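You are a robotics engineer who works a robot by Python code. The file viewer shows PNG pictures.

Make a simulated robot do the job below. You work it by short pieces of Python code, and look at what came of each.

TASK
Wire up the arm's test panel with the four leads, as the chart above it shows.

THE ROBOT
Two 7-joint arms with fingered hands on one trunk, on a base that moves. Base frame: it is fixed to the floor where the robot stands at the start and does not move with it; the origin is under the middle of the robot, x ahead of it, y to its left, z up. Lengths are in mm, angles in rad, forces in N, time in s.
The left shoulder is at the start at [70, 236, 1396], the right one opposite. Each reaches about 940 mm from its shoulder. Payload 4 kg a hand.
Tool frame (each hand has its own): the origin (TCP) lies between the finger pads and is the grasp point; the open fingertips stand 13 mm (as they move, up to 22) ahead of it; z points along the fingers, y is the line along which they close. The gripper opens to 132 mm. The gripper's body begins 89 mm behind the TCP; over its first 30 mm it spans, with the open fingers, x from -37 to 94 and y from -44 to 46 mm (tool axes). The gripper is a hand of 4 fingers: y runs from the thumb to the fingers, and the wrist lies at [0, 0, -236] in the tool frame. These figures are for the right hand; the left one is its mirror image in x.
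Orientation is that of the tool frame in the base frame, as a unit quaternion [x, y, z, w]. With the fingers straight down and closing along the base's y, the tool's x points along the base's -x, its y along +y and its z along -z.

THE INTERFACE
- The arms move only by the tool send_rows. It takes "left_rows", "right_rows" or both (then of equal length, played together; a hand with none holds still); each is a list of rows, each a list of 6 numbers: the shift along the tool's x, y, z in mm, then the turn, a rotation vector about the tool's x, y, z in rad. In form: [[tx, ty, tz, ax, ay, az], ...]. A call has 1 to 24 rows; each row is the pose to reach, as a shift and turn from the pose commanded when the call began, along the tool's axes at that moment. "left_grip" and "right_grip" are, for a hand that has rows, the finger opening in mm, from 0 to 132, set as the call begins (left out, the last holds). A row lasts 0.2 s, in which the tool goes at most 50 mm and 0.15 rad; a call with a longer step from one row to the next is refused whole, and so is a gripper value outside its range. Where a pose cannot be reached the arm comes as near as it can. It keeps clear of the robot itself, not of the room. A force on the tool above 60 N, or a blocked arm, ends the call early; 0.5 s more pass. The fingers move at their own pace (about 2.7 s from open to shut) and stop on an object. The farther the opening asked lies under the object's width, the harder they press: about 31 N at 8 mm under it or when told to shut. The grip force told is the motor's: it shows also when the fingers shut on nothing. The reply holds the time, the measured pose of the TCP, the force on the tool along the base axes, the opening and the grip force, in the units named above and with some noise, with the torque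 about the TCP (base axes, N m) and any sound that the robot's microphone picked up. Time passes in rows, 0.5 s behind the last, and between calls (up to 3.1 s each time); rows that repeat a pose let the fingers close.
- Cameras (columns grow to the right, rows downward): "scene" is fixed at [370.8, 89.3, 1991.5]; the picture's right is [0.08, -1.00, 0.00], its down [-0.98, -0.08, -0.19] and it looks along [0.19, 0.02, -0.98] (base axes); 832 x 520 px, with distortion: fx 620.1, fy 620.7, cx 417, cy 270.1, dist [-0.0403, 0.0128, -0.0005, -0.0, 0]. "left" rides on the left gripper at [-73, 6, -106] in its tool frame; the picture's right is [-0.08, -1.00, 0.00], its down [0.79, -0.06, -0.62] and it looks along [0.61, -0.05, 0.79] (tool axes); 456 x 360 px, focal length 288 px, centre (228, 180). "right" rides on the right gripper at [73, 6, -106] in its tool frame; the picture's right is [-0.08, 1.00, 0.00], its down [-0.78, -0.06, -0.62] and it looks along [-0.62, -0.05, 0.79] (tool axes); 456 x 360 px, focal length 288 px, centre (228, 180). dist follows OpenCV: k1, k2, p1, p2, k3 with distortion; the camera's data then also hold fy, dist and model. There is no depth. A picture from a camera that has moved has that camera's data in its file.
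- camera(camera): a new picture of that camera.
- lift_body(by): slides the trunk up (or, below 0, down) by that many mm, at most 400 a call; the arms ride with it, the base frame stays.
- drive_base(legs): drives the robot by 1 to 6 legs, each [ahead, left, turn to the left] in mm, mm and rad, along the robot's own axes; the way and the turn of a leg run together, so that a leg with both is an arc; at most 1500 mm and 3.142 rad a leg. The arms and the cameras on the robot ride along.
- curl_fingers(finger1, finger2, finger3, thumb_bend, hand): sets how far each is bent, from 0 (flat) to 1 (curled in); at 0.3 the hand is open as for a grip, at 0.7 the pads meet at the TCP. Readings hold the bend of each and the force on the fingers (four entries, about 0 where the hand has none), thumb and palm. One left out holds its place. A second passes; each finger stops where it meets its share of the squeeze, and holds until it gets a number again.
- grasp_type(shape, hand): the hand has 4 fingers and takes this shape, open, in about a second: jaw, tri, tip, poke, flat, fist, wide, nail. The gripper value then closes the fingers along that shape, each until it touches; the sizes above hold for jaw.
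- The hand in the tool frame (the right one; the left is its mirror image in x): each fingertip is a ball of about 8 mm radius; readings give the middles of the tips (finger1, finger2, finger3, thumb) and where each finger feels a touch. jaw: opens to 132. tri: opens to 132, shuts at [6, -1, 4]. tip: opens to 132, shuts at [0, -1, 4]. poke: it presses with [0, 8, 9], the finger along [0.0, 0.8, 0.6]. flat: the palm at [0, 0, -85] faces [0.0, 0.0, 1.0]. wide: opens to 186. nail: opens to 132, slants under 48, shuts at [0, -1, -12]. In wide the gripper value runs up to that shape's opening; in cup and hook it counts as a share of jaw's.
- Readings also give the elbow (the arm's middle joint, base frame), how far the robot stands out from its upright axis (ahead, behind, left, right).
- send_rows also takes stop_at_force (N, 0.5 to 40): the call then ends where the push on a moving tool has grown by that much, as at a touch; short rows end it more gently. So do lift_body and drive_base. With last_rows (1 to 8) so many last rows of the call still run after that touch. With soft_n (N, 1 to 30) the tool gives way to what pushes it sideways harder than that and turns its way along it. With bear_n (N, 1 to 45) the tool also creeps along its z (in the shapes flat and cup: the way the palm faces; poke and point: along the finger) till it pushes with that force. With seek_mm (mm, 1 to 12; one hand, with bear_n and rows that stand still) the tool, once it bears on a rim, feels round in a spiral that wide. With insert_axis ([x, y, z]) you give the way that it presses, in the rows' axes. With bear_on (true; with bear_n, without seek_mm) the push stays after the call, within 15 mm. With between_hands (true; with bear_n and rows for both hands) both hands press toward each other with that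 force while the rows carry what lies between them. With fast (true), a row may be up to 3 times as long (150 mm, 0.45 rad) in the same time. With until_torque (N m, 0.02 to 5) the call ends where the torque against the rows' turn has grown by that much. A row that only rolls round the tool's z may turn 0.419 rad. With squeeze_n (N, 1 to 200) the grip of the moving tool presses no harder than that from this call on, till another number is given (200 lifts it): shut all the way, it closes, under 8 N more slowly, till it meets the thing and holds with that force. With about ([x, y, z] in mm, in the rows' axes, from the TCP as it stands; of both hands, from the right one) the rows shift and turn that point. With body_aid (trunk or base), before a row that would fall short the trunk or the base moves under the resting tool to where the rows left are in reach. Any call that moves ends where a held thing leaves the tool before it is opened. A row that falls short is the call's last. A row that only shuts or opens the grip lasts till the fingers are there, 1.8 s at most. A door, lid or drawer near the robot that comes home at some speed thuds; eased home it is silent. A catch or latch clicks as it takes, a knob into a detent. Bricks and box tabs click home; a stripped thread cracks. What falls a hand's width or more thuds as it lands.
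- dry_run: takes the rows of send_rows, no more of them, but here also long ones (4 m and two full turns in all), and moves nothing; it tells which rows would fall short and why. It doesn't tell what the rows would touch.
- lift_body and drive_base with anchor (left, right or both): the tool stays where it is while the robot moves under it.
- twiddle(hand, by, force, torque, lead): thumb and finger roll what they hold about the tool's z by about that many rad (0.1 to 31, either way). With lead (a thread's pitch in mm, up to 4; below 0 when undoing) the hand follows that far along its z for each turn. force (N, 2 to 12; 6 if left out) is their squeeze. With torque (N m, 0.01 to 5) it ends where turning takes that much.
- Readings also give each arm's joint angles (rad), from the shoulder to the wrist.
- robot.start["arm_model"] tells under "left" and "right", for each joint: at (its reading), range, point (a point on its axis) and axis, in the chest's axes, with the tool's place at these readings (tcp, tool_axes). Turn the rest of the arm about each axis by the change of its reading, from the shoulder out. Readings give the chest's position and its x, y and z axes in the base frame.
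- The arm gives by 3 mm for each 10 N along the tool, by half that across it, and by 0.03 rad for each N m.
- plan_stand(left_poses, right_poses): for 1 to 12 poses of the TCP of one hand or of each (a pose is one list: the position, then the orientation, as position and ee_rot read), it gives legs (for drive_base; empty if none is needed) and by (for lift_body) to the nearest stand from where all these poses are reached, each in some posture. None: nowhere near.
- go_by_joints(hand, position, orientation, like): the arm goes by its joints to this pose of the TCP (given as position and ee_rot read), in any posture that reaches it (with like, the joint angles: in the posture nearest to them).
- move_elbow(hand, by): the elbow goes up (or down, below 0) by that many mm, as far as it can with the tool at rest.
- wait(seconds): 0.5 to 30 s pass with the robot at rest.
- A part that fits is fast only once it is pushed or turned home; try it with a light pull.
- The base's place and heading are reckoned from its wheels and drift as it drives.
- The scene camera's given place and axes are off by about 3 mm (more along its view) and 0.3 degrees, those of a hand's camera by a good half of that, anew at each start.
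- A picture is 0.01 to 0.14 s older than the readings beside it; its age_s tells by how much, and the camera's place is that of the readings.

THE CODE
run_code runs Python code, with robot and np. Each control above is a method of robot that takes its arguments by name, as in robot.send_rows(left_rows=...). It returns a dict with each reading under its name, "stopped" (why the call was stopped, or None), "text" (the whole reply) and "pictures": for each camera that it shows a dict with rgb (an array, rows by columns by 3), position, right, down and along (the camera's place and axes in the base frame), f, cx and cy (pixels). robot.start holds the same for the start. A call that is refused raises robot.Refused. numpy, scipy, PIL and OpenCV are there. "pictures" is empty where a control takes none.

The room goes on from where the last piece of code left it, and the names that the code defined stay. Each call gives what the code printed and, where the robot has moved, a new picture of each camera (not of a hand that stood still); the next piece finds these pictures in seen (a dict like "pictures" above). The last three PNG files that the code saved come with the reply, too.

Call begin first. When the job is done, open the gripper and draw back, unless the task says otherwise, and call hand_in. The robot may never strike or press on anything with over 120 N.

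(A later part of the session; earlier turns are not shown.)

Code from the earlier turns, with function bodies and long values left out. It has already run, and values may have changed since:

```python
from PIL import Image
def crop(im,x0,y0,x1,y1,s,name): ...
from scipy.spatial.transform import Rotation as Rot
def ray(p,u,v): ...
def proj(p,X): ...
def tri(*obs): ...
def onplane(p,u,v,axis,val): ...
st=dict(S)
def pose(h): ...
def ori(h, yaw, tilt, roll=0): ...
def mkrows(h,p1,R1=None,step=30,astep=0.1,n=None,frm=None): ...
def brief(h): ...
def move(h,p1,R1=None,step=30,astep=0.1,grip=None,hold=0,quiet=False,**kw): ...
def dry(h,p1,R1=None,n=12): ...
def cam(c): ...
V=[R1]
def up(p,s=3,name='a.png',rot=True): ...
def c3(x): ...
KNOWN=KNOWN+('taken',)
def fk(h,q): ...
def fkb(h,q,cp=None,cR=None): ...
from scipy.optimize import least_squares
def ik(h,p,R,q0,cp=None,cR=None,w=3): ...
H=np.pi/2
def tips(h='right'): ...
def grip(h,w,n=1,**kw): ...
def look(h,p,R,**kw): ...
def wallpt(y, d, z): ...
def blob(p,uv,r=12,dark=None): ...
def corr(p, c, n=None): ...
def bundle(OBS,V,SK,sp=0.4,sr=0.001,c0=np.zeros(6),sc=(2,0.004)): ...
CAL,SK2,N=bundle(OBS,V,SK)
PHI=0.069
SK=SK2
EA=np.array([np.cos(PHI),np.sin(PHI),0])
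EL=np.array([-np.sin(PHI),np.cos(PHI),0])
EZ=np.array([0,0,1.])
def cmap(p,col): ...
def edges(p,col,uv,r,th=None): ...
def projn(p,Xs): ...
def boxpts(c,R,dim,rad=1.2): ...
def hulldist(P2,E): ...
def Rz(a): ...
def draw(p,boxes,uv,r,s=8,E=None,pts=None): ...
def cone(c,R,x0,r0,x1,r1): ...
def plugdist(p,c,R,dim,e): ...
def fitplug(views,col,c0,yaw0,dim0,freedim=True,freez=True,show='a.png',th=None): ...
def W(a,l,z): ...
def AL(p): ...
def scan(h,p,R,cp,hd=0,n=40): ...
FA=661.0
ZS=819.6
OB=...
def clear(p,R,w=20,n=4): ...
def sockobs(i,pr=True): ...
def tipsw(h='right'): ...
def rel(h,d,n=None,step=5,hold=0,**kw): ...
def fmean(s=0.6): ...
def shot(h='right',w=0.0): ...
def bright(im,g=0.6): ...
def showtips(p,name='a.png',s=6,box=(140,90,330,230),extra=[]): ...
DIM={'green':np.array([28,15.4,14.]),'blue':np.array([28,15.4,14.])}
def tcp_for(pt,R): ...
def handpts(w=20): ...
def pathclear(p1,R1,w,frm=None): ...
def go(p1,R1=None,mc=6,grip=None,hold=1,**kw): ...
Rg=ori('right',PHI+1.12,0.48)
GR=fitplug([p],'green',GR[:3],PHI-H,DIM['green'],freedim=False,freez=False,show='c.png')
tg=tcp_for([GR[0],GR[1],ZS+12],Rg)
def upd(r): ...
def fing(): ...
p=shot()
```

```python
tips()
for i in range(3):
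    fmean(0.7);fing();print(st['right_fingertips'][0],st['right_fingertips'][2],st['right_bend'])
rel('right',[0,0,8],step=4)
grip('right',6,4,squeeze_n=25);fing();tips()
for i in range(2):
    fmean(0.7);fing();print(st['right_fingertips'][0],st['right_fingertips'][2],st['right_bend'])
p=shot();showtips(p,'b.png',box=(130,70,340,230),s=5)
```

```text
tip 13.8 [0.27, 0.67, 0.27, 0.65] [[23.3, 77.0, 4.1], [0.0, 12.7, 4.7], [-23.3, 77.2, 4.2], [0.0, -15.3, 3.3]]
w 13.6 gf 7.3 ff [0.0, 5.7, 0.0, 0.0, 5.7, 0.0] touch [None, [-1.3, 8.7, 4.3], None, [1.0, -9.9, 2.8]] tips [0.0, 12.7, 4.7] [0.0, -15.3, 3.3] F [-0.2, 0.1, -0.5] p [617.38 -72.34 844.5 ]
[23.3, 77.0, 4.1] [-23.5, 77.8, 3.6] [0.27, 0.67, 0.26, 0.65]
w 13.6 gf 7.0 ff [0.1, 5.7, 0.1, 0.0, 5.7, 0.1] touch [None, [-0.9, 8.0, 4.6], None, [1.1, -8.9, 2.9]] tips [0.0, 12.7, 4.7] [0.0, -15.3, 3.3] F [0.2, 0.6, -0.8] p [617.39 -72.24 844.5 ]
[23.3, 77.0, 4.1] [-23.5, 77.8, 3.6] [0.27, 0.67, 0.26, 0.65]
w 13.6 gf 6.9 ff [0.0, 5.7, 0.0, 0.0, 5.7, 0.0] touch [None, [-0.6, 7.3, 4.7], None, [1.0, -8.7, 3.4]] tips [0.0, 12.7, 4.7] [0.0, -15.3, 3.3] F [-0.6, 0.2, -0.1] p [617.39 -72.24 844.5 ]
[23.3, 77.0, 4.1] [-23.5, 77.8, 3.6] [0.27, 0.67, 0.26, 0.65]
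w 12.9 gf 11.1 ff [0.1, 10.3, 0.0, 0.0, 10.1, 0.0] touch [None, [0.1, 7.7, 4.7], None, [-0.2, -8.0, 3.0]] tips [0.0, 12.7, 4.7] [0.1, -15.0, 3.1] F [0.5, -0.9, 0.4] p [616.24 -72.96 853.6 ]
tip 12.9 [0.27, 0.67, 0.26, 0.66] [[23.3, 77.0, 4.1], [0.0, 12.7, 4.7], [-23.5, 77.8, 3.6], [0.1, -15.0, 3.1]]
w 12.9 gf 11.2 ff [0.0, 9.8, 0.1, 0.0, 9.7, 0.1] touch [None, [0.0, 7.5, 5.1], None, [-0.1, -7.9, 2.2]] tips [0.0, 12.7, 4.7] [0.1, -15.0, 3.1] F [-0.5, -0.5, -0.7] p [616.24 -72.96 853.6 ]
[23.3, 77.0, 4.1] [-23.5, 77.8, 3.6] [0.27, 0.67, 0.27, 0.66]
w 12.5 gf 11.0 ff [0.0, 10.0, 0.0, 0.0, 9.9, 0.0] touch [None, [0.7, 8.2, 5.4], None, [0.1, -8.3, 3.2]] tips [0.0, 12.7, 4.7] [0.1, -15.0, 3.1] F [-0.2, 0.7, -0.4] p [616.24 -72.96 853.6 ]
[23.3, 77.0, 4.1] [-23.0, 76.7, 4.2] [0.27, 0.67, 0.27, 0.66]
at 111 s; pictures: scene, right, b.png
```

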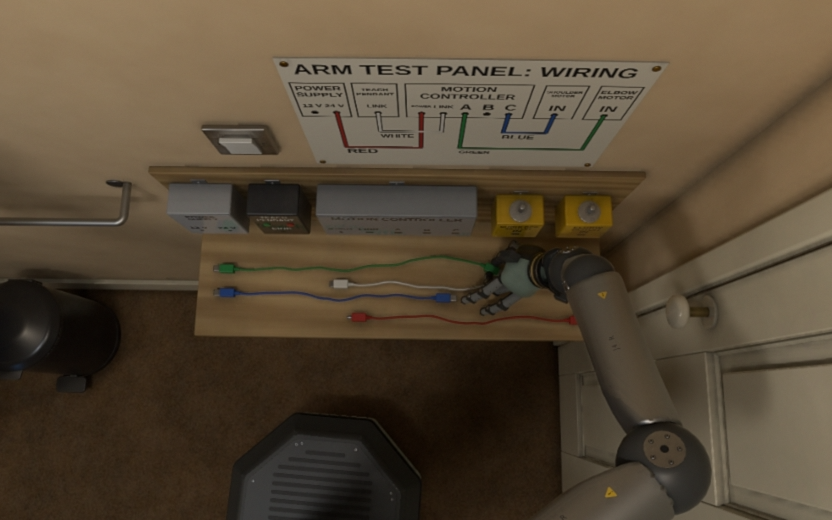

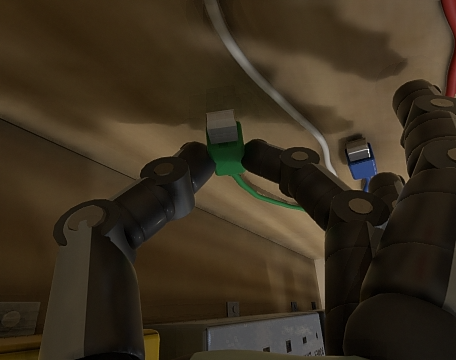

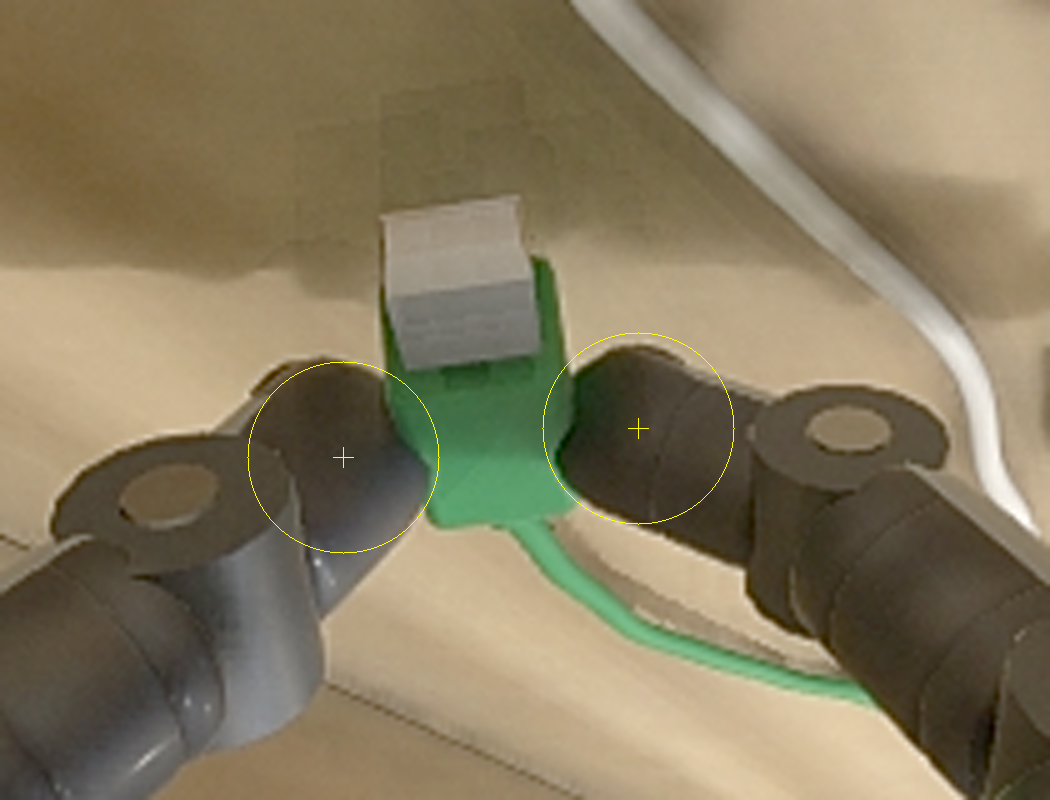

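```python
go(W(590,-95,856),step=8)
grip('right',0,4,squeeze_n=200);fing();tips();fmean(1);fing()
upd(robot.curl_fingers(finger1=0,finger3=0,hand='right'));fing();tips()
fmean(1.5);fing();tips()
p=shot();showtips(p,'b.png',box=(130,70,340,230),s=5)
```

```text
Traceback (most recent call last):
  File "code36", line 2, in <module>
    go(W(590,-95,856),step=8)
    ~~^^^^^^^^^^^^^^^^^^^^^^^
  File "code32", line 23, in go
    if c[0]<mc:raise RuntimeError(f'clearance {c}')
               ^^^^^^^^^^^^^^^^^^^^^^^^^^^^^^^^^^^^
RuntimeError: clearance (4.3, 'thk3', 'sh', np.float64(0.03))
at 111 s; pictures: none, as the robot has not moved
```

```python
go(W(585,-95,856),step=8,mc=3)
grip('right',0,4,squeeze_n=200);fing();tips();fmean(1);fing()
upd(robot.curl_fingers(finger1=0,finger3=0,hand='right'));fing();tips()
fmean(1.5);fing();tips()
p=shot();showtips(p,'b.png',box=(130,70,340,230),s=5)
```

```text
at [584.34 -93.61 855.4 ] err [-0.66  1.39 -0.6 ] aerr 0.002 F [ 0.5  1.2 -0.1] w 12.5 clr (4.4, 'thk3', 'sh', np.float64(0.03)) J [ 1.6  1.1 -2.1  1.4 -0.7  0.4 -0.7]
w 12.6 gf 13.8 ff [0.1, 12.6, 0.0, 0.1, 12.7, 0.1] touch [None, [0.6, 8.1, 5.3], None, [0.1, -7.9, 3.4]] tips [0.0, 12.7, 4.7] [0.1, -15.0, 3.1] F [-0.1, -0.6, 0.3] p [584.54 -93.52 855.6 ]
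tip 12.6 [0.27, 0.67, 0.27, 0.66] [[23.3, 77.0, 4.1], [0.0, 12.7, 4.7], [-23.0, 76.7, 4.2], [0.1, -15.0, 3.1]]
w 12.6 gf 13.6 ff [0.1, 12.7, 0.0, 0.0, 12.7, 0.0] touch [None, [0.7, 8.4, 4.8], None, [0.8, -7.6, 3.2]] tips [0.0, 12.7, 4.7] [0.1, -15.0, 3.1] F [-0.8, 1.2, -1.1] p [584.54 -93.52 855.6 ]
w 103.5 gf 12.7 ff [0.1, 12.7, 0.1, 0.0, 12.8, 0.0] touch [None, [-0.6, 8.1, 4.7], None, [1.2, -8.2, 2.8]] tips [0.0, 12.7, 4.7] [0.1, -15.0, 3.1] F [0.2, 0.1, 0.4] p [584.54 -93.52 855.6 ]
fingers 103.5 [0.02, 0.67, 0.02, 0.66] [[23.3, 100.4, -10.4], [0.0, 12.7, 4.7], [-23.4, 100.9, -10.7], [0.1, -15.0, 3.1]]
w 105.8 gf 12.6 ff [0.0, 12.8, 0.0, 0.1, 12.6, 0.0] touch [None, [-0.1, 8.7, 4.6], None, [-0.5, -7.9, 3.2]] tips [0.0, 12.7, 4.7] [0.1, -15.0, 3.1] F [-1.3, 0.3, 0.3] p [584.54 -93.52 855.6 ]
fingers 105.8 [0.0, 0.67, 0.01, 0.66] [[22.7, 103.1, -12.4], [0.0, 12.7, 4.7], [-23.2, 102.4, -10.7], [0.1, -15.0, 3.1]]
at 117 s; pictures: scene, right, b.png
```

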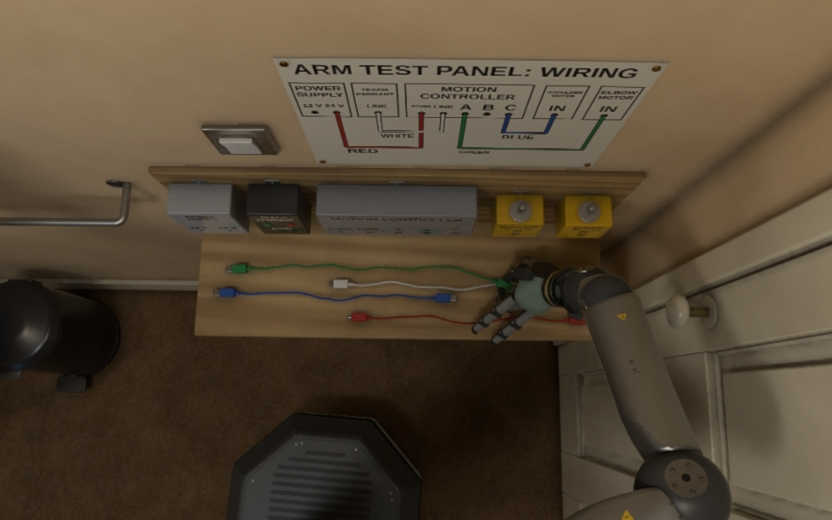

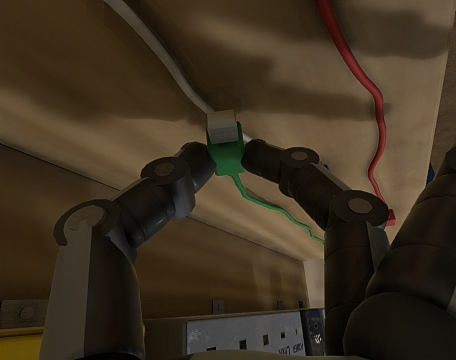

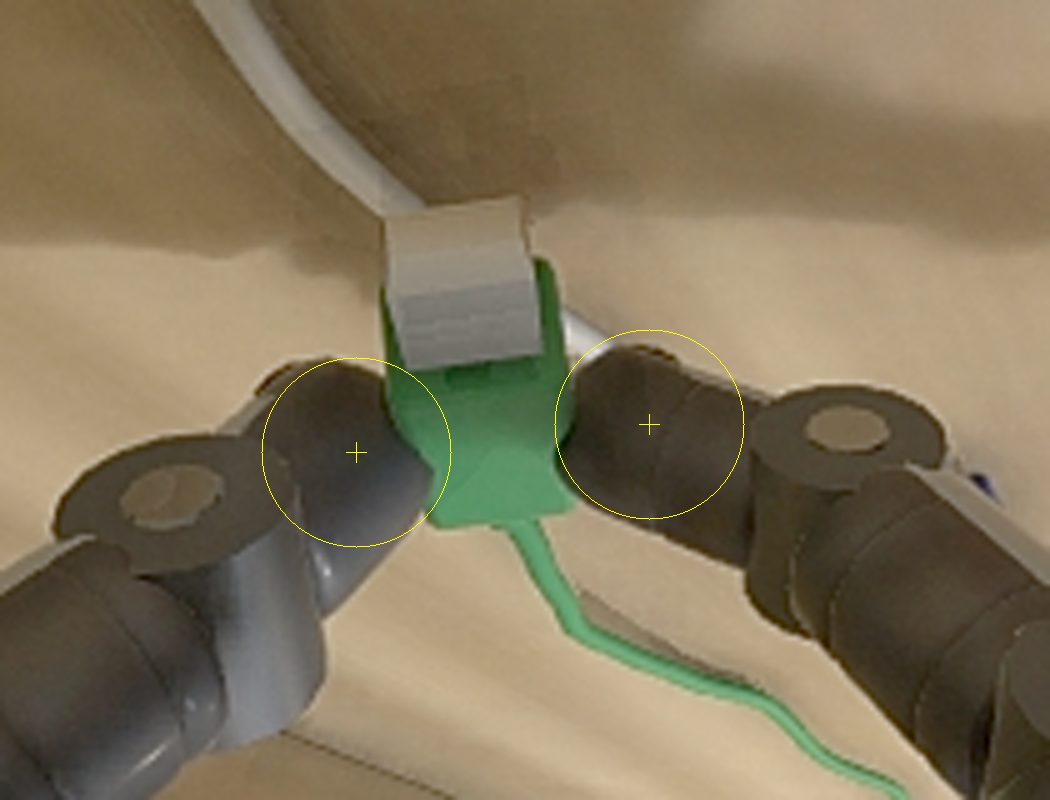

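```python
def camtool(p):
    t,R=p['tcp'];Rc=np.array([p['right'],p['down'],p['along']]).T
    return R.T@(p['position']-t),Rot.from_matrix(R.T@Rc).as_rotvec()
for i in range(3):
    p=shot(w=0.5);print(camtool(p)[0],camtool(p)[1]*1000,p['position'],p['tcp'][0])
for v in V[5:18]:print(camtool(v)[0],camtool(v)[1]*1000)
r=robot.camera(camera='right');print(r.keys())
```

```text
[  73.14    3.87 -107.17] [-504.72 -545.   1581.15] [ 543.5 -157.9  916.6] [589.6 -53.  855.6]
[  73.14    3.87 -107.17] [-504.8  -544.92 1581.1 ] [ 543.5 -157.9  916.6] [589.6 -53.  855.6]
[  73.14    3.87 -107.17] [-504.75 -545.   1581.14] [ 543.5 -157.9  916.6] [589.6 -53.  855.6]
[  73.54    5.61 -106.62] [-501.86 -544.33 1581.18]
[  72.07    5.36 -107.79] [-505.96 -545.84 1582.93]
[  72.74    6.18 -107.5 ] [-507.46 -542.89 1579.27]
[  73.52    6.02 -106.3 ] [-505.01 -545.32 1580.95]
[  73.42    6.18 -106.11] [-507.01 -547.37 1581.88]
[  73.49    8.39 -104.48] [-505.23 -547.49 1583.21]
[  73.72    6.76 -105.88] [-503.34 -547.64 1582.47]
[  72.      6.42 -105.44] [-504.1  -546.35 1581.42]
[  73.17    7.28 -107.25] [-505.25 -545.98 1582.04]
[  72.75    6.43 -106.15] [-504.37 -547.   1581.31]
[  72.55    6.52 -107.18] [-504.99 -548.86 1580.82]
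[  72.46    5.2  -105.81] [-506.53 -546.17 1580.4 ]
[  73.79    5.01 -106.36] [-505.65 -544.71 1582.16]
dict_keys(['stopped', 'text', 'taken', 'pictures'])
at 119 s; pictures: scene
```

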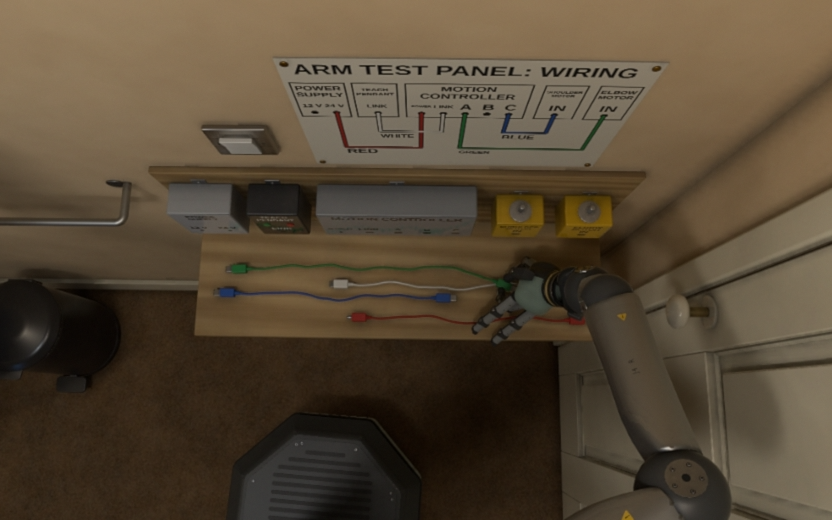

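```python
CT_p=np.array([73,6.1,-106.4]);CT_R=Rot.from_rotvec([-0.505,-0.546,1.5815]).as_matrix()
def camtcp(p):
    Rc=np.array([p['right'],p['down'],p['along']]).T;u,_,vt=np.linalg.svd(Rc);R=u@vt@CT_R.T
    return np.array(p['position'])-R@CT_p,R
def shot(h='right',w=0.0):
    if w:upd(robot.wait(seconds=w))
    p=cam(h);p['tcp']=camtcp(p);p['tips']=np.array(st[h+'_fingertips']);p['w']=st[h+'_gripper_width'];return p
def Wd():
    t=st['right_fingertips'];return t[1][1]-t[3][1]-17
def go(p1,R1=None,mc=6,grip=None,hold=1,**kw):
    if R1 is None:R1=pose('right')[1]
    c=pathclear(p1,R1,max(grip or 0,Wd()))
    if c[0]<mc:raise RuntimeError(f'clearance {c}')
    r=move('right',p1,R1,grip=grip,hold=hold,quiet=True,**kw);p,R=pose('right');F=np.array(st['right_wrist_force'])
    print('at',AL(p),'err',AL(p-p1),'aerr',round(np.linalg.norm(Rot.from_matrix(R.T@R1).as_rotvec()),3),'F',F,'gf',st['right_gripper_force'],'clr',c[:3],'J',np.round(st['right_joint angles'],1))
    if np.linalg.norm(F)>6:raise RuntimeError('force')
    return r
go(W(553,-125,850),ori('right',PHI+1.3,0.48),step=8,astep=0.05)
go(W(553,-140,843),ori('right',PHI+1.7,0.48),step=8,astep=0.05)
p=shot();showtips(p,'a.png',box=(130,70,340,230),s=5)
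```

```text
at [ 553.57 -125.46  850.4 ] err [ 0.57 -0.46  0.4 ] aerr 0.005 F [-0.6 -0.5 -0.2] gf 12.9 clr (29.8, 'thk', 'shelf') J [ 1.6  1.1 -2.2  1.4 -0.7  0.5 -1. ]
at [ 554.16 -140.04  843.4 ] err [ 1.16 -0.04  0.4 ] aerr 0.005 F [-0.4  0.4 -0.5] gf 12.5 clr (22.8, 'thk', 'shelf') J [ 1.5  0.9 -2.2  1.  -0.9  0.8 -1.5]
at 123 s; pictures: scene, right, a.png
```

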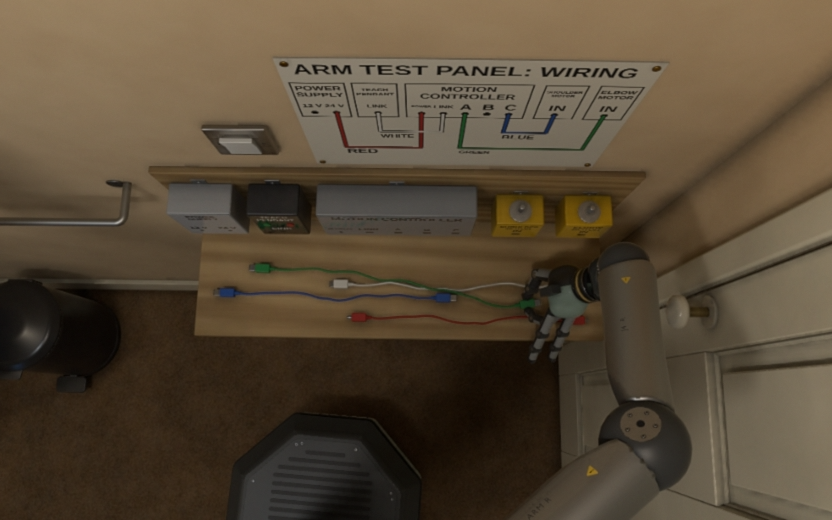

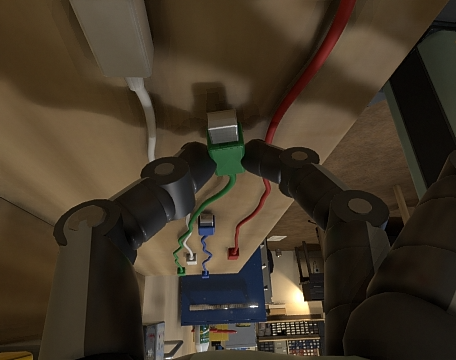

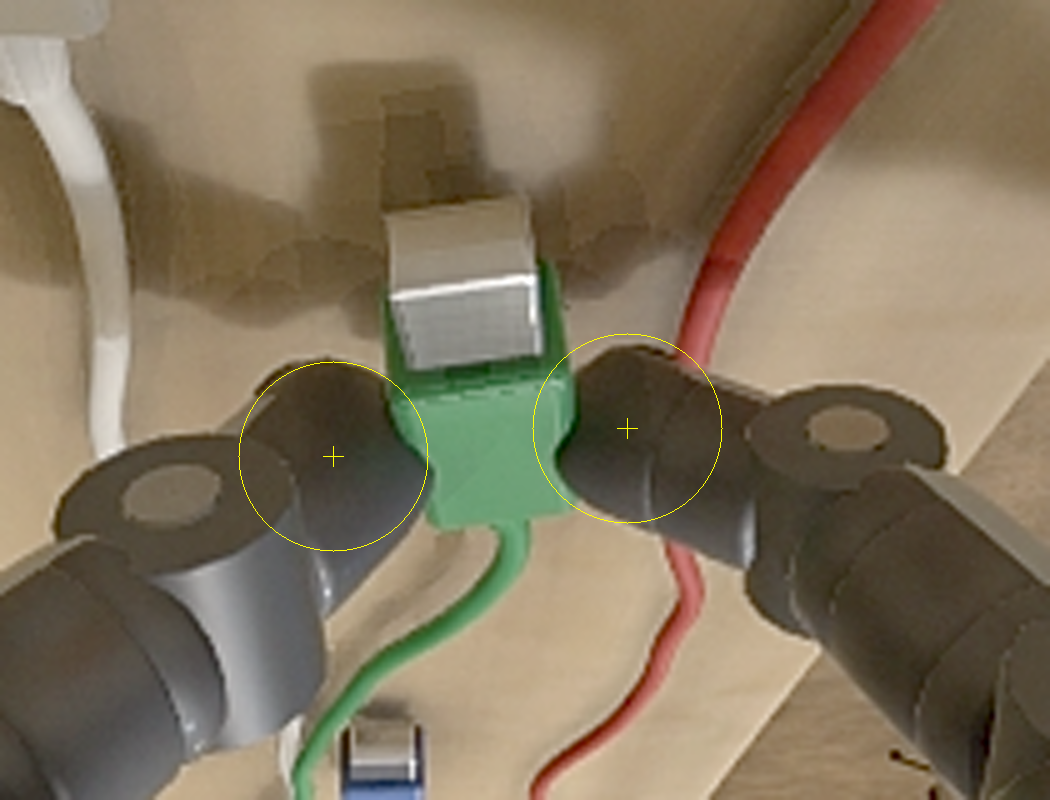

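```python
OB['knob']=([483,-400,900],[550,-320,1080]);OB['door']=([-400,-600,0],[720,-385,2100])
rel('right',5*EA+3*EL,step=3)
rel('right',[0,0,-9],step=0.6,stop_at_force=2.5);fmean();fing()
grip('right',28);fing();tips()
rel('right',[0,0,25],step=6)
go(W(555,-120,890),ori('right',PHI+1.0,0.45))
go(W(540,-110,895),ori('right',PHI-0.2,0.45))
go(W(545,-125,880),ori('right',PHI-1.3,0.5))
p=shot(w=0.5)
GR=fitplug([p],'green',W(558,-137,826.6),PHI-1.45,DIM['green'],freedim=False,freez=False,show='c.png');print(AL(GR[:3]))
```

```text
>> stopped in row 15 (right hand): the force on the tool changed by as much as was asked; the commanded pose now lies on the row's line, as far along as the tool got
w 107.0 gf 12.9 ff [0.0, 12.9, 0.1, 0.0, 12.7, 0.1] touch [None, [0.0, 7.5, 5.2], None, [-0.4, -7.4, 2.9]] tips [0.0, 12.7, 4.7] [0.1, -15.0, 3.1] F [0.6, 0.8, 1.1] p [ 559.05 -137.47  834.8 ]
w 28.9 gf 0.1 ff [0.0, 0.0, 0.0, 0.0, 0.0, 0.0] touch None tips [-0.5, 21.7, 5.5] [-0.8, -23.5, 3.4] F [-0.9, -0.1, -1.0] p [ 558.07 -135.8   836.4 ]
tip 28.9 [0.03, 0.62, 0.02, 0.61] [[22.7, 99.8, -9.9], [-0.5, 21.7, 5.5], [-22.5, 101.5, -9.9], [-0.8, -23.5, 3.4]]
at [ 556.06 -119.92  890.6 ] err [1.06 0.08 0.6 ] aerr 0.007 F [ 0.1  0.  -0.2] gf 0.0 clr (14.8, 'wr2', 'knob') J [ 1.5  1.3 -1.9  1.6 -0.8  0.3 -0.7]
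at [ 539.4  -109.95  895.1 ] err [-0.6   0.05  0.1 ] aerr 0.011 F [-0.1 -0.3 -0.7] gf 0.0 clr (57.0, 'wr2', 'knob') J [ 1.4  1.3 -1.8  2.  -0.8 -0.5  0.6]
at [ 545.45 -124.    881.3 ] err [0.45 1.   1.3 ] aerr 0.008 F [-0.3  0.3 -0.1] gf 0.1 clr (14.4, 'sp', 'sh') J [ 1.6  0.8 -2.1  1.7 -1.4 -0.5  2.2]
green c [566.6  -96.63 826.6 ] yaw-PHI -1.538 dim [28.  15.4 14. ]
[ 558.59 -135.46  826.6 ]
at 139 s; pictures: scene, right, c.png
```

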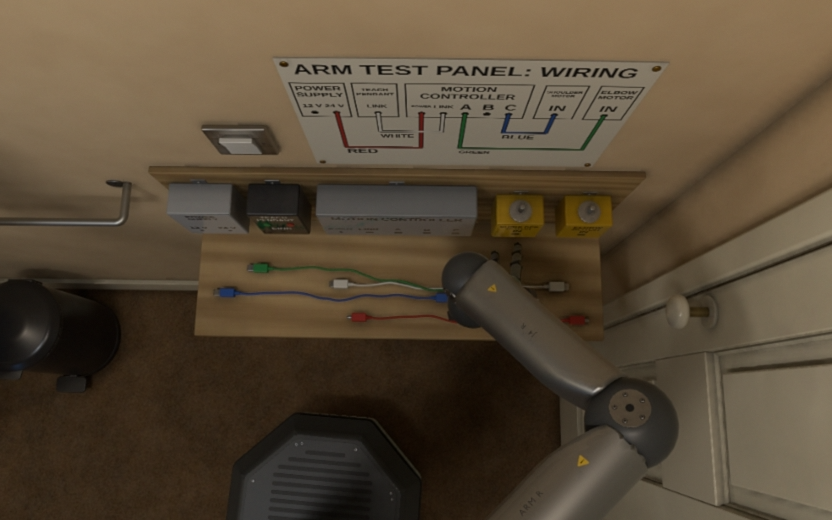

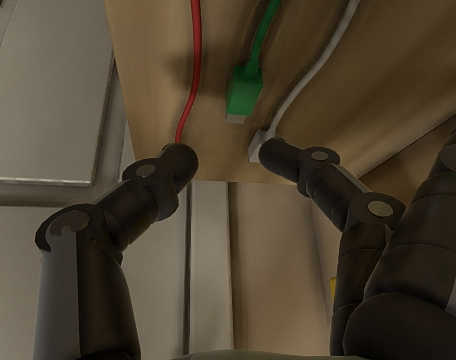

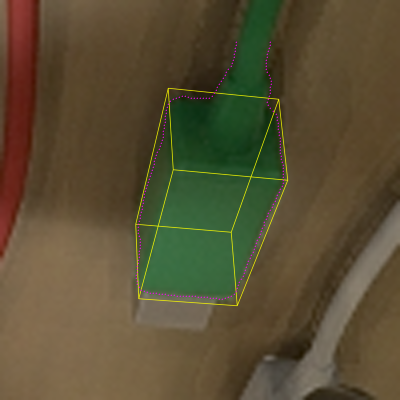

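```python
TILT=0.57
def plugtarget(x,back,Rg):
    d=np.array([np.cos(x[3]),np.sin(x[3]),0]);return tcp_for(np.r_[x[:2],ZS+12.3]-back*d,Rg)
def camerr():
    p=cam('right');return camtcp(p)[0]
def fine(tg,Rg=None,**kw):
    # small shift so that the camera-derived TCP comes to tg
    t=camerr();d=np.array(tg)-t;p,R=pose('right')
    rows=mkrows('right',p+d,R if Rg is None else Rg,step=3);rows+=[rows[-1]]*2
    r=upd(robot.send_rows(right_rows=rows,**kw));return r
Rg=ori('right',PHI-1.47,TILT)
tg=plugtarget(GR,7,Rg);print(AL(tg),clear(tg,Rg,26,6))
go(tg+[0,0,20],Rg,step=10,grip=27,hold=2)
p=shot(w=0.5);GR=fitplug([p],'green',GR[:3],GR[3],DIM['green'],freedim=False,freez=False,show='a.png');print(AL(GR[:3]))
tg=plugtarget(GR,7,Rg)
fine(tg+[0,0,20]);fine(tg+[0,0,4],stop_at_force=3)
p=shot(w=0.5);GR=fitplug([p],'green',GR[:3],GR[3],DIM['green'],freedim=False,freez=False,show='c.png');print(AL(GR[:3]),AL(p['tcp'][0]),AL(plugtarget(GR,7,Rg)));fing()
```

```text
[ 558.92 -126.03  835.6 ] [(3.2, 'f2', 'shelf'), (3.7, 'th', 'shelf'), (5.0, 'sp', 'shelf'), (12.8, 'spk', 'shelf'), (14.8, 'thk', 'shelf'), (15.8, 'f2k', 'shelf')]
at [ 557.58 -126.84  855.3 ] err [-1.34 -0.82 -0.3 ] aerr 0.003 F [ 0.4  0.3 -0.2] gf 0.0 clr (13.5, 'spk', 'sh') J [ 1.6  0.7 -2.2  1.6 -1.4 -0.4  2.4]
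green c [565.95 -97.87 826.6 ] yaw-PHI -1.541 dim [28.  15.4 14. ]
[ 557.85 -136.66  826.6 ]
green c [564.82 -98.03 826.6 ] yaw-PHI -1.54 dim [28.  15.4 14. ]
[ 556.72 -136.74  826.6 ] [ 557.24 -127.76  840.3 ] [ 557.06 -127.3   835.6 ]
w 28.8 gf 0.1 ff [0.0, 0.0, 0.1, 0.0, 0.1, 0.1] touch None tips [-0.5, 21.7, 5.5] [-0.8, -23.5, 3.4] F [-0.3, -0.3, 0.2] p [ 558.75 -128.83  841.5 ]
at 145 s; pictures: scene, right, a.png, c.png
```

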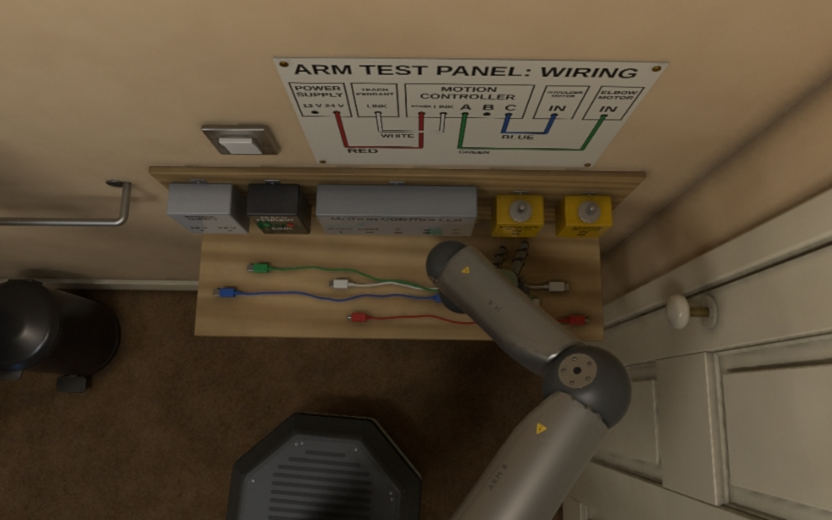

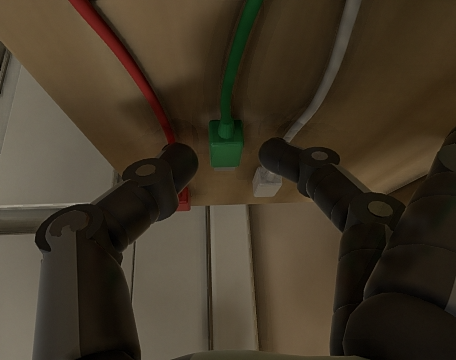

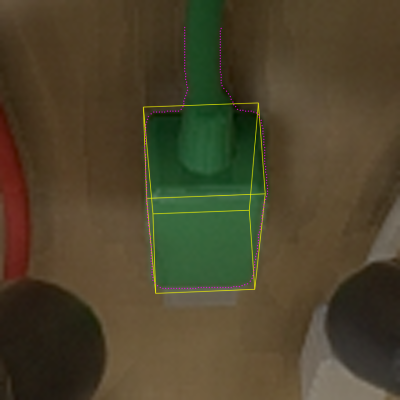

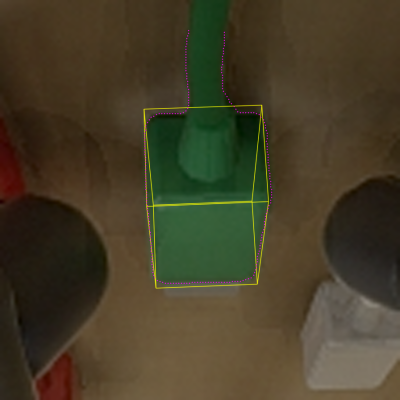

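```python
def touchdown():
    rel('right',[0,0,-9],step=0.5,stop_at_force=2.5);f=fmean()
    for i in range(5):
        if f[2]>1.5:break
        rel('right',[0,0,-0.6],n=1);f=fmean()
    fing()
touchdown()
grip('right',0,squeeze_n=200);fing()
pg=shot()
rel('right',[0,0,15],step=4);fing()
grip('right',0,3);fing()
upd(robot.curl_fingers(finger1=0,finger3=0,hand='right'));fmean(1);fing();tips()
p=shot();showtips(pg,'a.png',box=(150,90,310,210),s=6);showtips(p,'b.png',box=(150,90,310,210),s=6)
```

```text
>> stopped in row 12 (right hand): the force on the tool changed by as much as was asked; the commanded pose now lies on the row's line, as far along as the tool got
w 27.7 gf 0.1 ff [0.0, 0.0, 0.1, 0.0, 0.1, 0.0] touch None tips [-0.5, 21.7, 5.5] [-0.4, -22.8, 3.6] F [-0.3, 0.9, 3.3] p [ 559.03 -129.15  836.8 ]
w 13.2 gf 31.2 ff [0.9, 28.8, 0.1, 0.0, 28.9, 0.0] touch [[27.0, 92.7, 1.9], [-0.4, 7.2, 3.9], None, [0.3, -7.9, 3.0]] tips [-0.1, 12.1, 3.6] [-0.2, -13.5, 1.9] F [0.4, 0.6, 0.9] p [ 558.93 -127.64  836.  ]
w 13.2 gf 31.3 ff [0.0, 28.8, 0.1, 0.1, 28.7, 0.0] touch [None, [-1.0, 7.6, 3.9], None, [-0.4, -8.1, 3.0]] tips [-0.1, 12.1, 3.6] [-0.2, -13.5, 1.9] F [0.9, -0.8, -0.3] p [ 558.78 -128.33  850.3 ]
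w 13.2 gf 30.9 ff [0.0, 28.8, 0.0, 0.0, 28.6, 0.1] touch [None, [-0.6, 8.1, 4.1], None, [0.0, -7.6, 3.7]] tips [-0.1, 12.1, 3.6] [-0.2, -13.5, 1.9] F [0.3, -0.3, 0.4] p [ 558.78 -128.33  850.1 ]
w 93.8 gf 28.9 ff [0.0, 28.8, 0.0, 0.0, 28.6, 0.0] touch [None, [0.4, 8.5, 3.7], None, [-0.6, -7.8, 3.0]] tips [-0.1, 12.1, 3.6] [-0.2, -13.5, 1.9] F [0.0, -0.1, 0.0] p [ 558.78 -128.33  850.1 ]
fingers 93.8 [0.11, 0.68, 0.0, 0.66] [[23.4, 92.6, -3.1], [-0.1, 12.1, 3.6], [-22.9, 103.3, -12.6], [-0.2, -13.5, 1.9]]
at 156 s; pictures: scene, right, a.png, b.png
```

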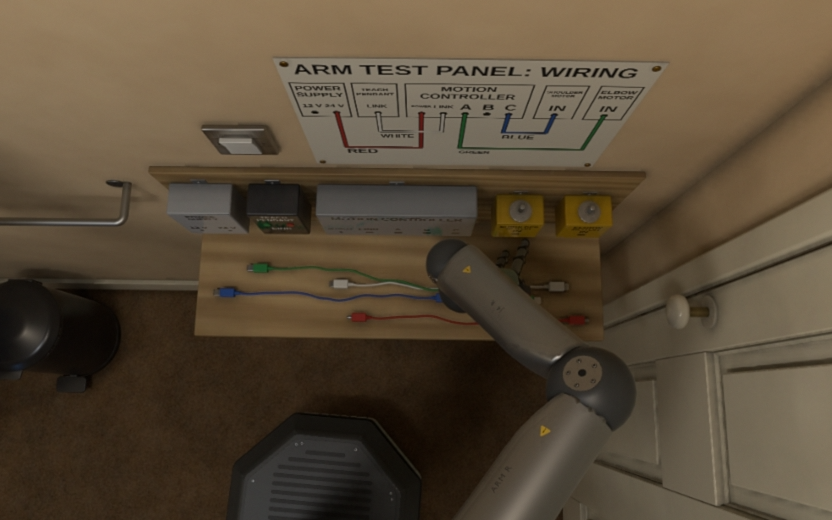

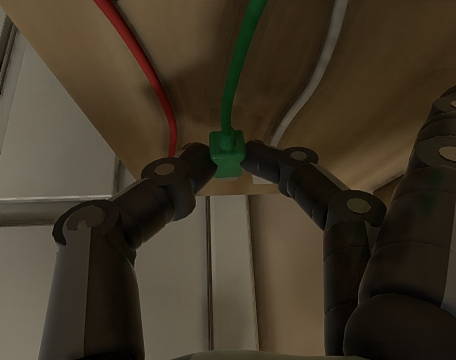

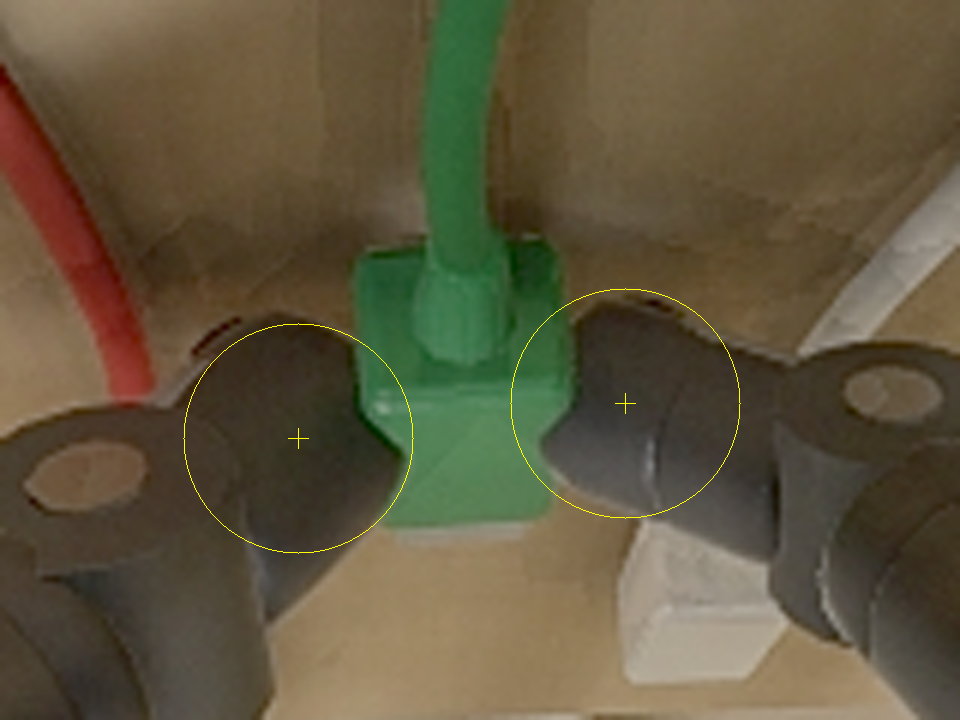

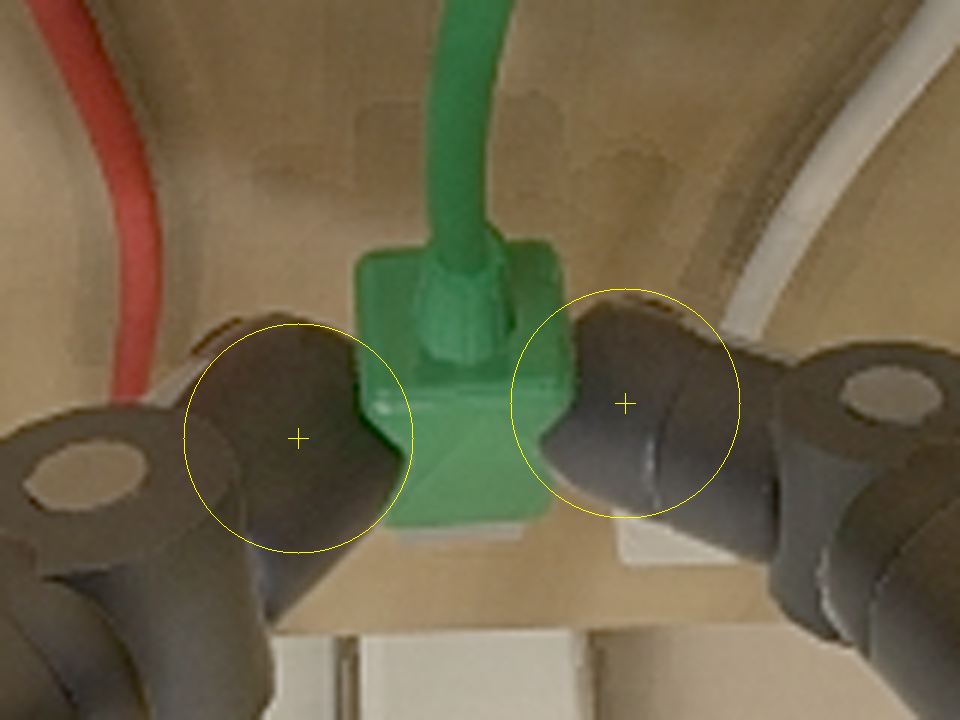

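```python
def flat():
    upd(robot.curl_fingers(finger1=0,finger3=0,hand='right'));fmean(0.8);print(st['right_fingertips'][0],st['right_fingertips'][2])
flat()
go(W(552,-140,880),ori('right',PHI-1.1,TILT),step=10,astep=0.06)
go(W(570,-175,930),ori('right',PHI-0.4,TILT),step=10,astep=0.06)
p1=cam('scene')
go(W(600,-217,935),ori('right',PHI,TILT),step=10,astep=0.06)
fing()
p=shot(w=1);showtips(p,'b.png',box=(150,90,310,250),s=6)
Image.fromarray(p1['rgb']).save('a.png')
```

```text
[22.4, 100.1, -10.0] [-22.9, 103.3, -12.6]
at [ 550.32 -139.07  879.9 ] err [-1.68  0.93 -0.1 ] aerr 0.005 F [0.6 0.4 0. ] gf 28.4 clr (12.8, 'sp', 'sh') J [ 1.7  0.9 -2.2  1.8 -1.2 -0.6  2. ]
at [ 571.97 -176.86  930.2 ] err [ 1.97 -1.86  0.2 ] aerr 0.006 F [-1.3 -0.1  0.3] gf 28.6 clr (7.2, 'sp', 'sh') J [ 1.8  1.4 -2.2  2.  -0.8 -0.5  0.8]
at [ 598.39 -216.67  935.1 ] err [-1.61  0.33  0.1 ] aerr 0.007 F [-0.3  0.5 -0.7] gf 28.4 clr (27.7, 'sp', 'sh') J [ 1.8  1.4 -2.1  1.7 -0.7 -0.1  0.2]
w 102.4 gf 28.4 ff [0.0, 28.8, 0.0, 0.0, 28.6, 0.1] touch [None, [-0.2, 8.6, 3.6], None, [0.1, -8.0, 2.6]] tips [-0.1, 12.1, 3.6] [-0.2, -13.5, 1.9] F [-0.3, 0.5, -0.7] p [ 598.39 -216.67  935.1 ]
at 166 s; pictures: scene, right, b.png, a.png
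```

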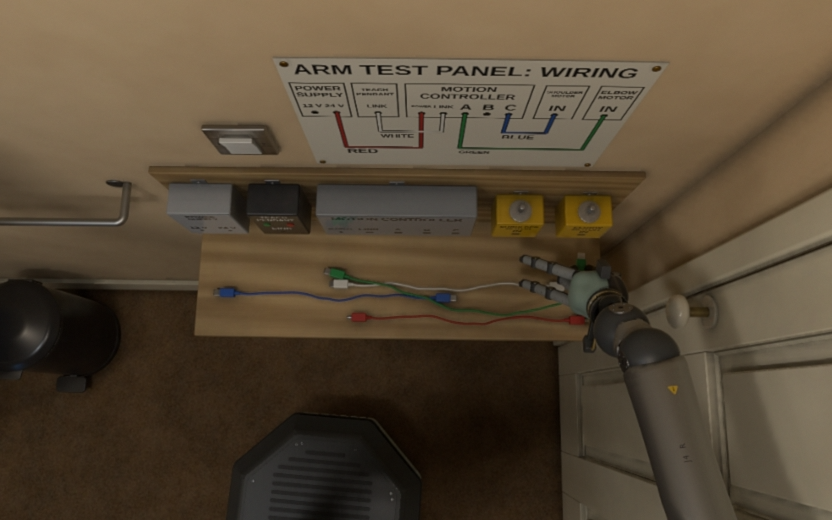

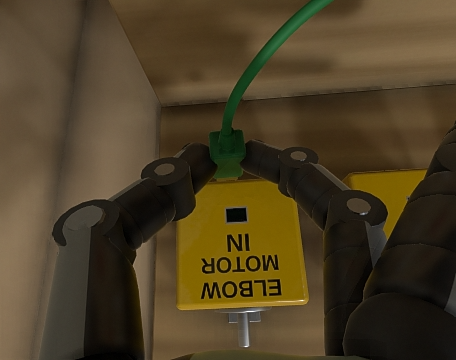

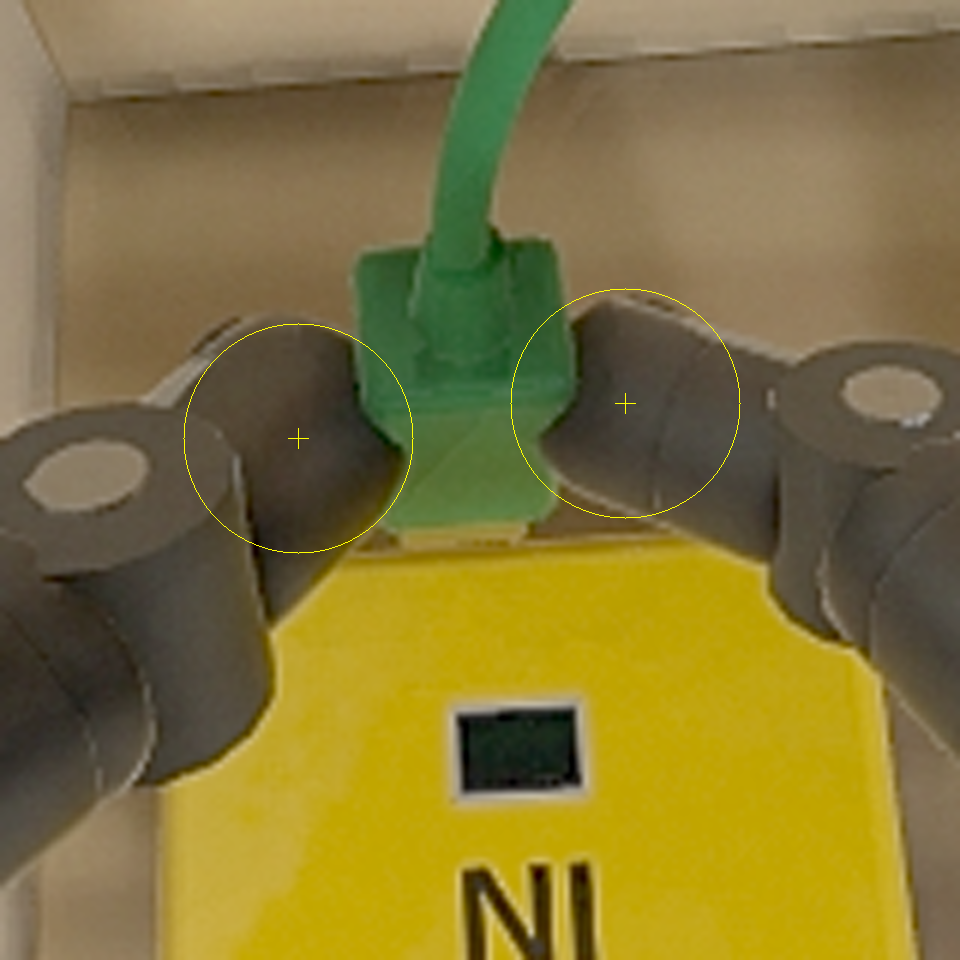

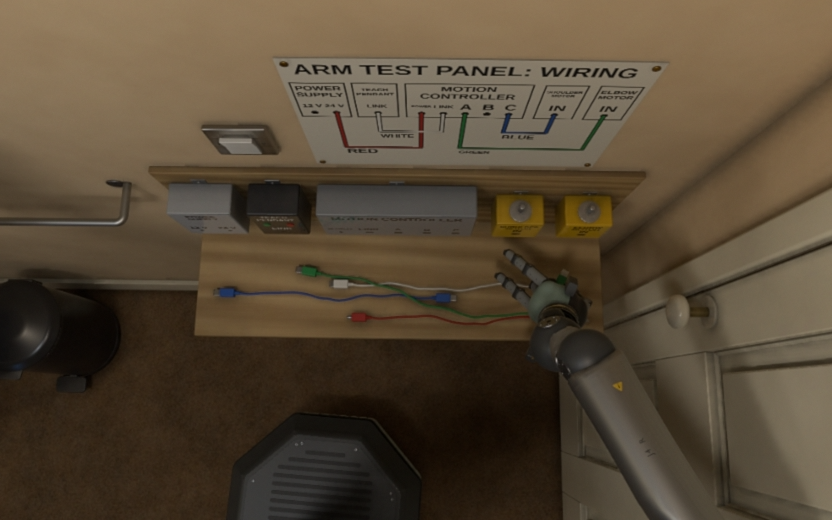

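```python
def camframe(p):
    q=corr(p,CAL);return q,q['position'],np.array([q['right'],q['down'],q['along']]).T
def px(X,Y,box=(150,90),s=6):return np.array([(X+.5)/s-.5+box[0],(Y+.5)/s-.5+box[1]])
def edges_hand(p,col,th=None):
    E=edges(p,col,(228,150),36,th)
    t,R=p['tcp'];q=corr(p,CAL);keep=np.ones(len(E),bool)
    keep&=E[:,1]>122
    keep&=~((E[:,1]>154)&(E[:,1]<173.5))   # hidden by the pads
    return E[keep]
def fitheld(p,col,c0,R0,dim,sig=(3,3,1,0.02,0.02,0.1),th=None,name='a.png',E=None):
    q=corr(p,CAL);E=edges_hand(p,col,th) if E is None else E;sig=np.array(sig)
    def un(x):return c0+R0@x[:3],R0@Rot.from_rotvec(x[3:6]).as_matrix()
    def f(x):return np.r_[plugdist(q,*un(x),dim,E),x[:6]/sig]
    x=np.zeros(6)
    for fs in(2,0.8):x=least_squares(f,x,loss='soft_l1' if fs>1 else 'arctan',f_scale=fs*1.5,x_scale=[1,1,1,.03,.03,.03]).x
    c,R=un(x);print('fit',x[:3],x[3:].round(3)*1000,'med res',np.median(abs(f(x)[:len(E)])))
    if name:Image.fromarray(draw(q,[(c,R,dim)],(228,156),40,s=12,E=E)).save(name)
    return c,R
cg,Rg_=fitheld(pg,'green',GR[:3],Rz(PHI-1.47),DIM['green'],sig=(3,3,1,0.01,0.003,0.1))
t,R=pg['tcp'];print('plug in tool',R.T@(cg-t),'world',AL(cg))
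q=corr(pg,CAL)
for uv in (px(398,542),px(522,536)):
    for hz in (3.5,4,4.5):
        o,d=ray(q,*uv);o=Rg_.T@(o-cg);d=Rg_.T@d;print(hz,o+d*(hz-o[2])/d[2])
q=corr(p,CAL)
for uv in (px(453,709),px(577,704),px(459,795),px(584,789)):
    o,d=ray(q,*uv);print(AL(o+d*(FA-o@EA)/(d@EA)))
print(AL(SK['el']))
```

```text
fit [-6.2   2.1   3.05] [-39.  74. -41.] med res 0.2464017493189914
plug in tool [ 0.4  -0.37  5.66] world [ 558.18 -130.36  829.65]
3.5 [29.65 -7.2   3.5 ]
4 [27.82 -7.15  4.  ]
4.5 [25.98 -7.09  4.5 ]
3.5 [31.6   4.66  3.5 ]
4 [29.74  4.58  4.  ]
4.5 [27.89  4.5   4.5 ]
[ 661.   -222.5   940.91]
[ 661.   -209.05  941.25]
[ 661.   -222.3   950.35]
[ 661.   -208.96  950.55]
[ 661.22 -216.96  944.49]
at 166 s; pictures: a.png
```

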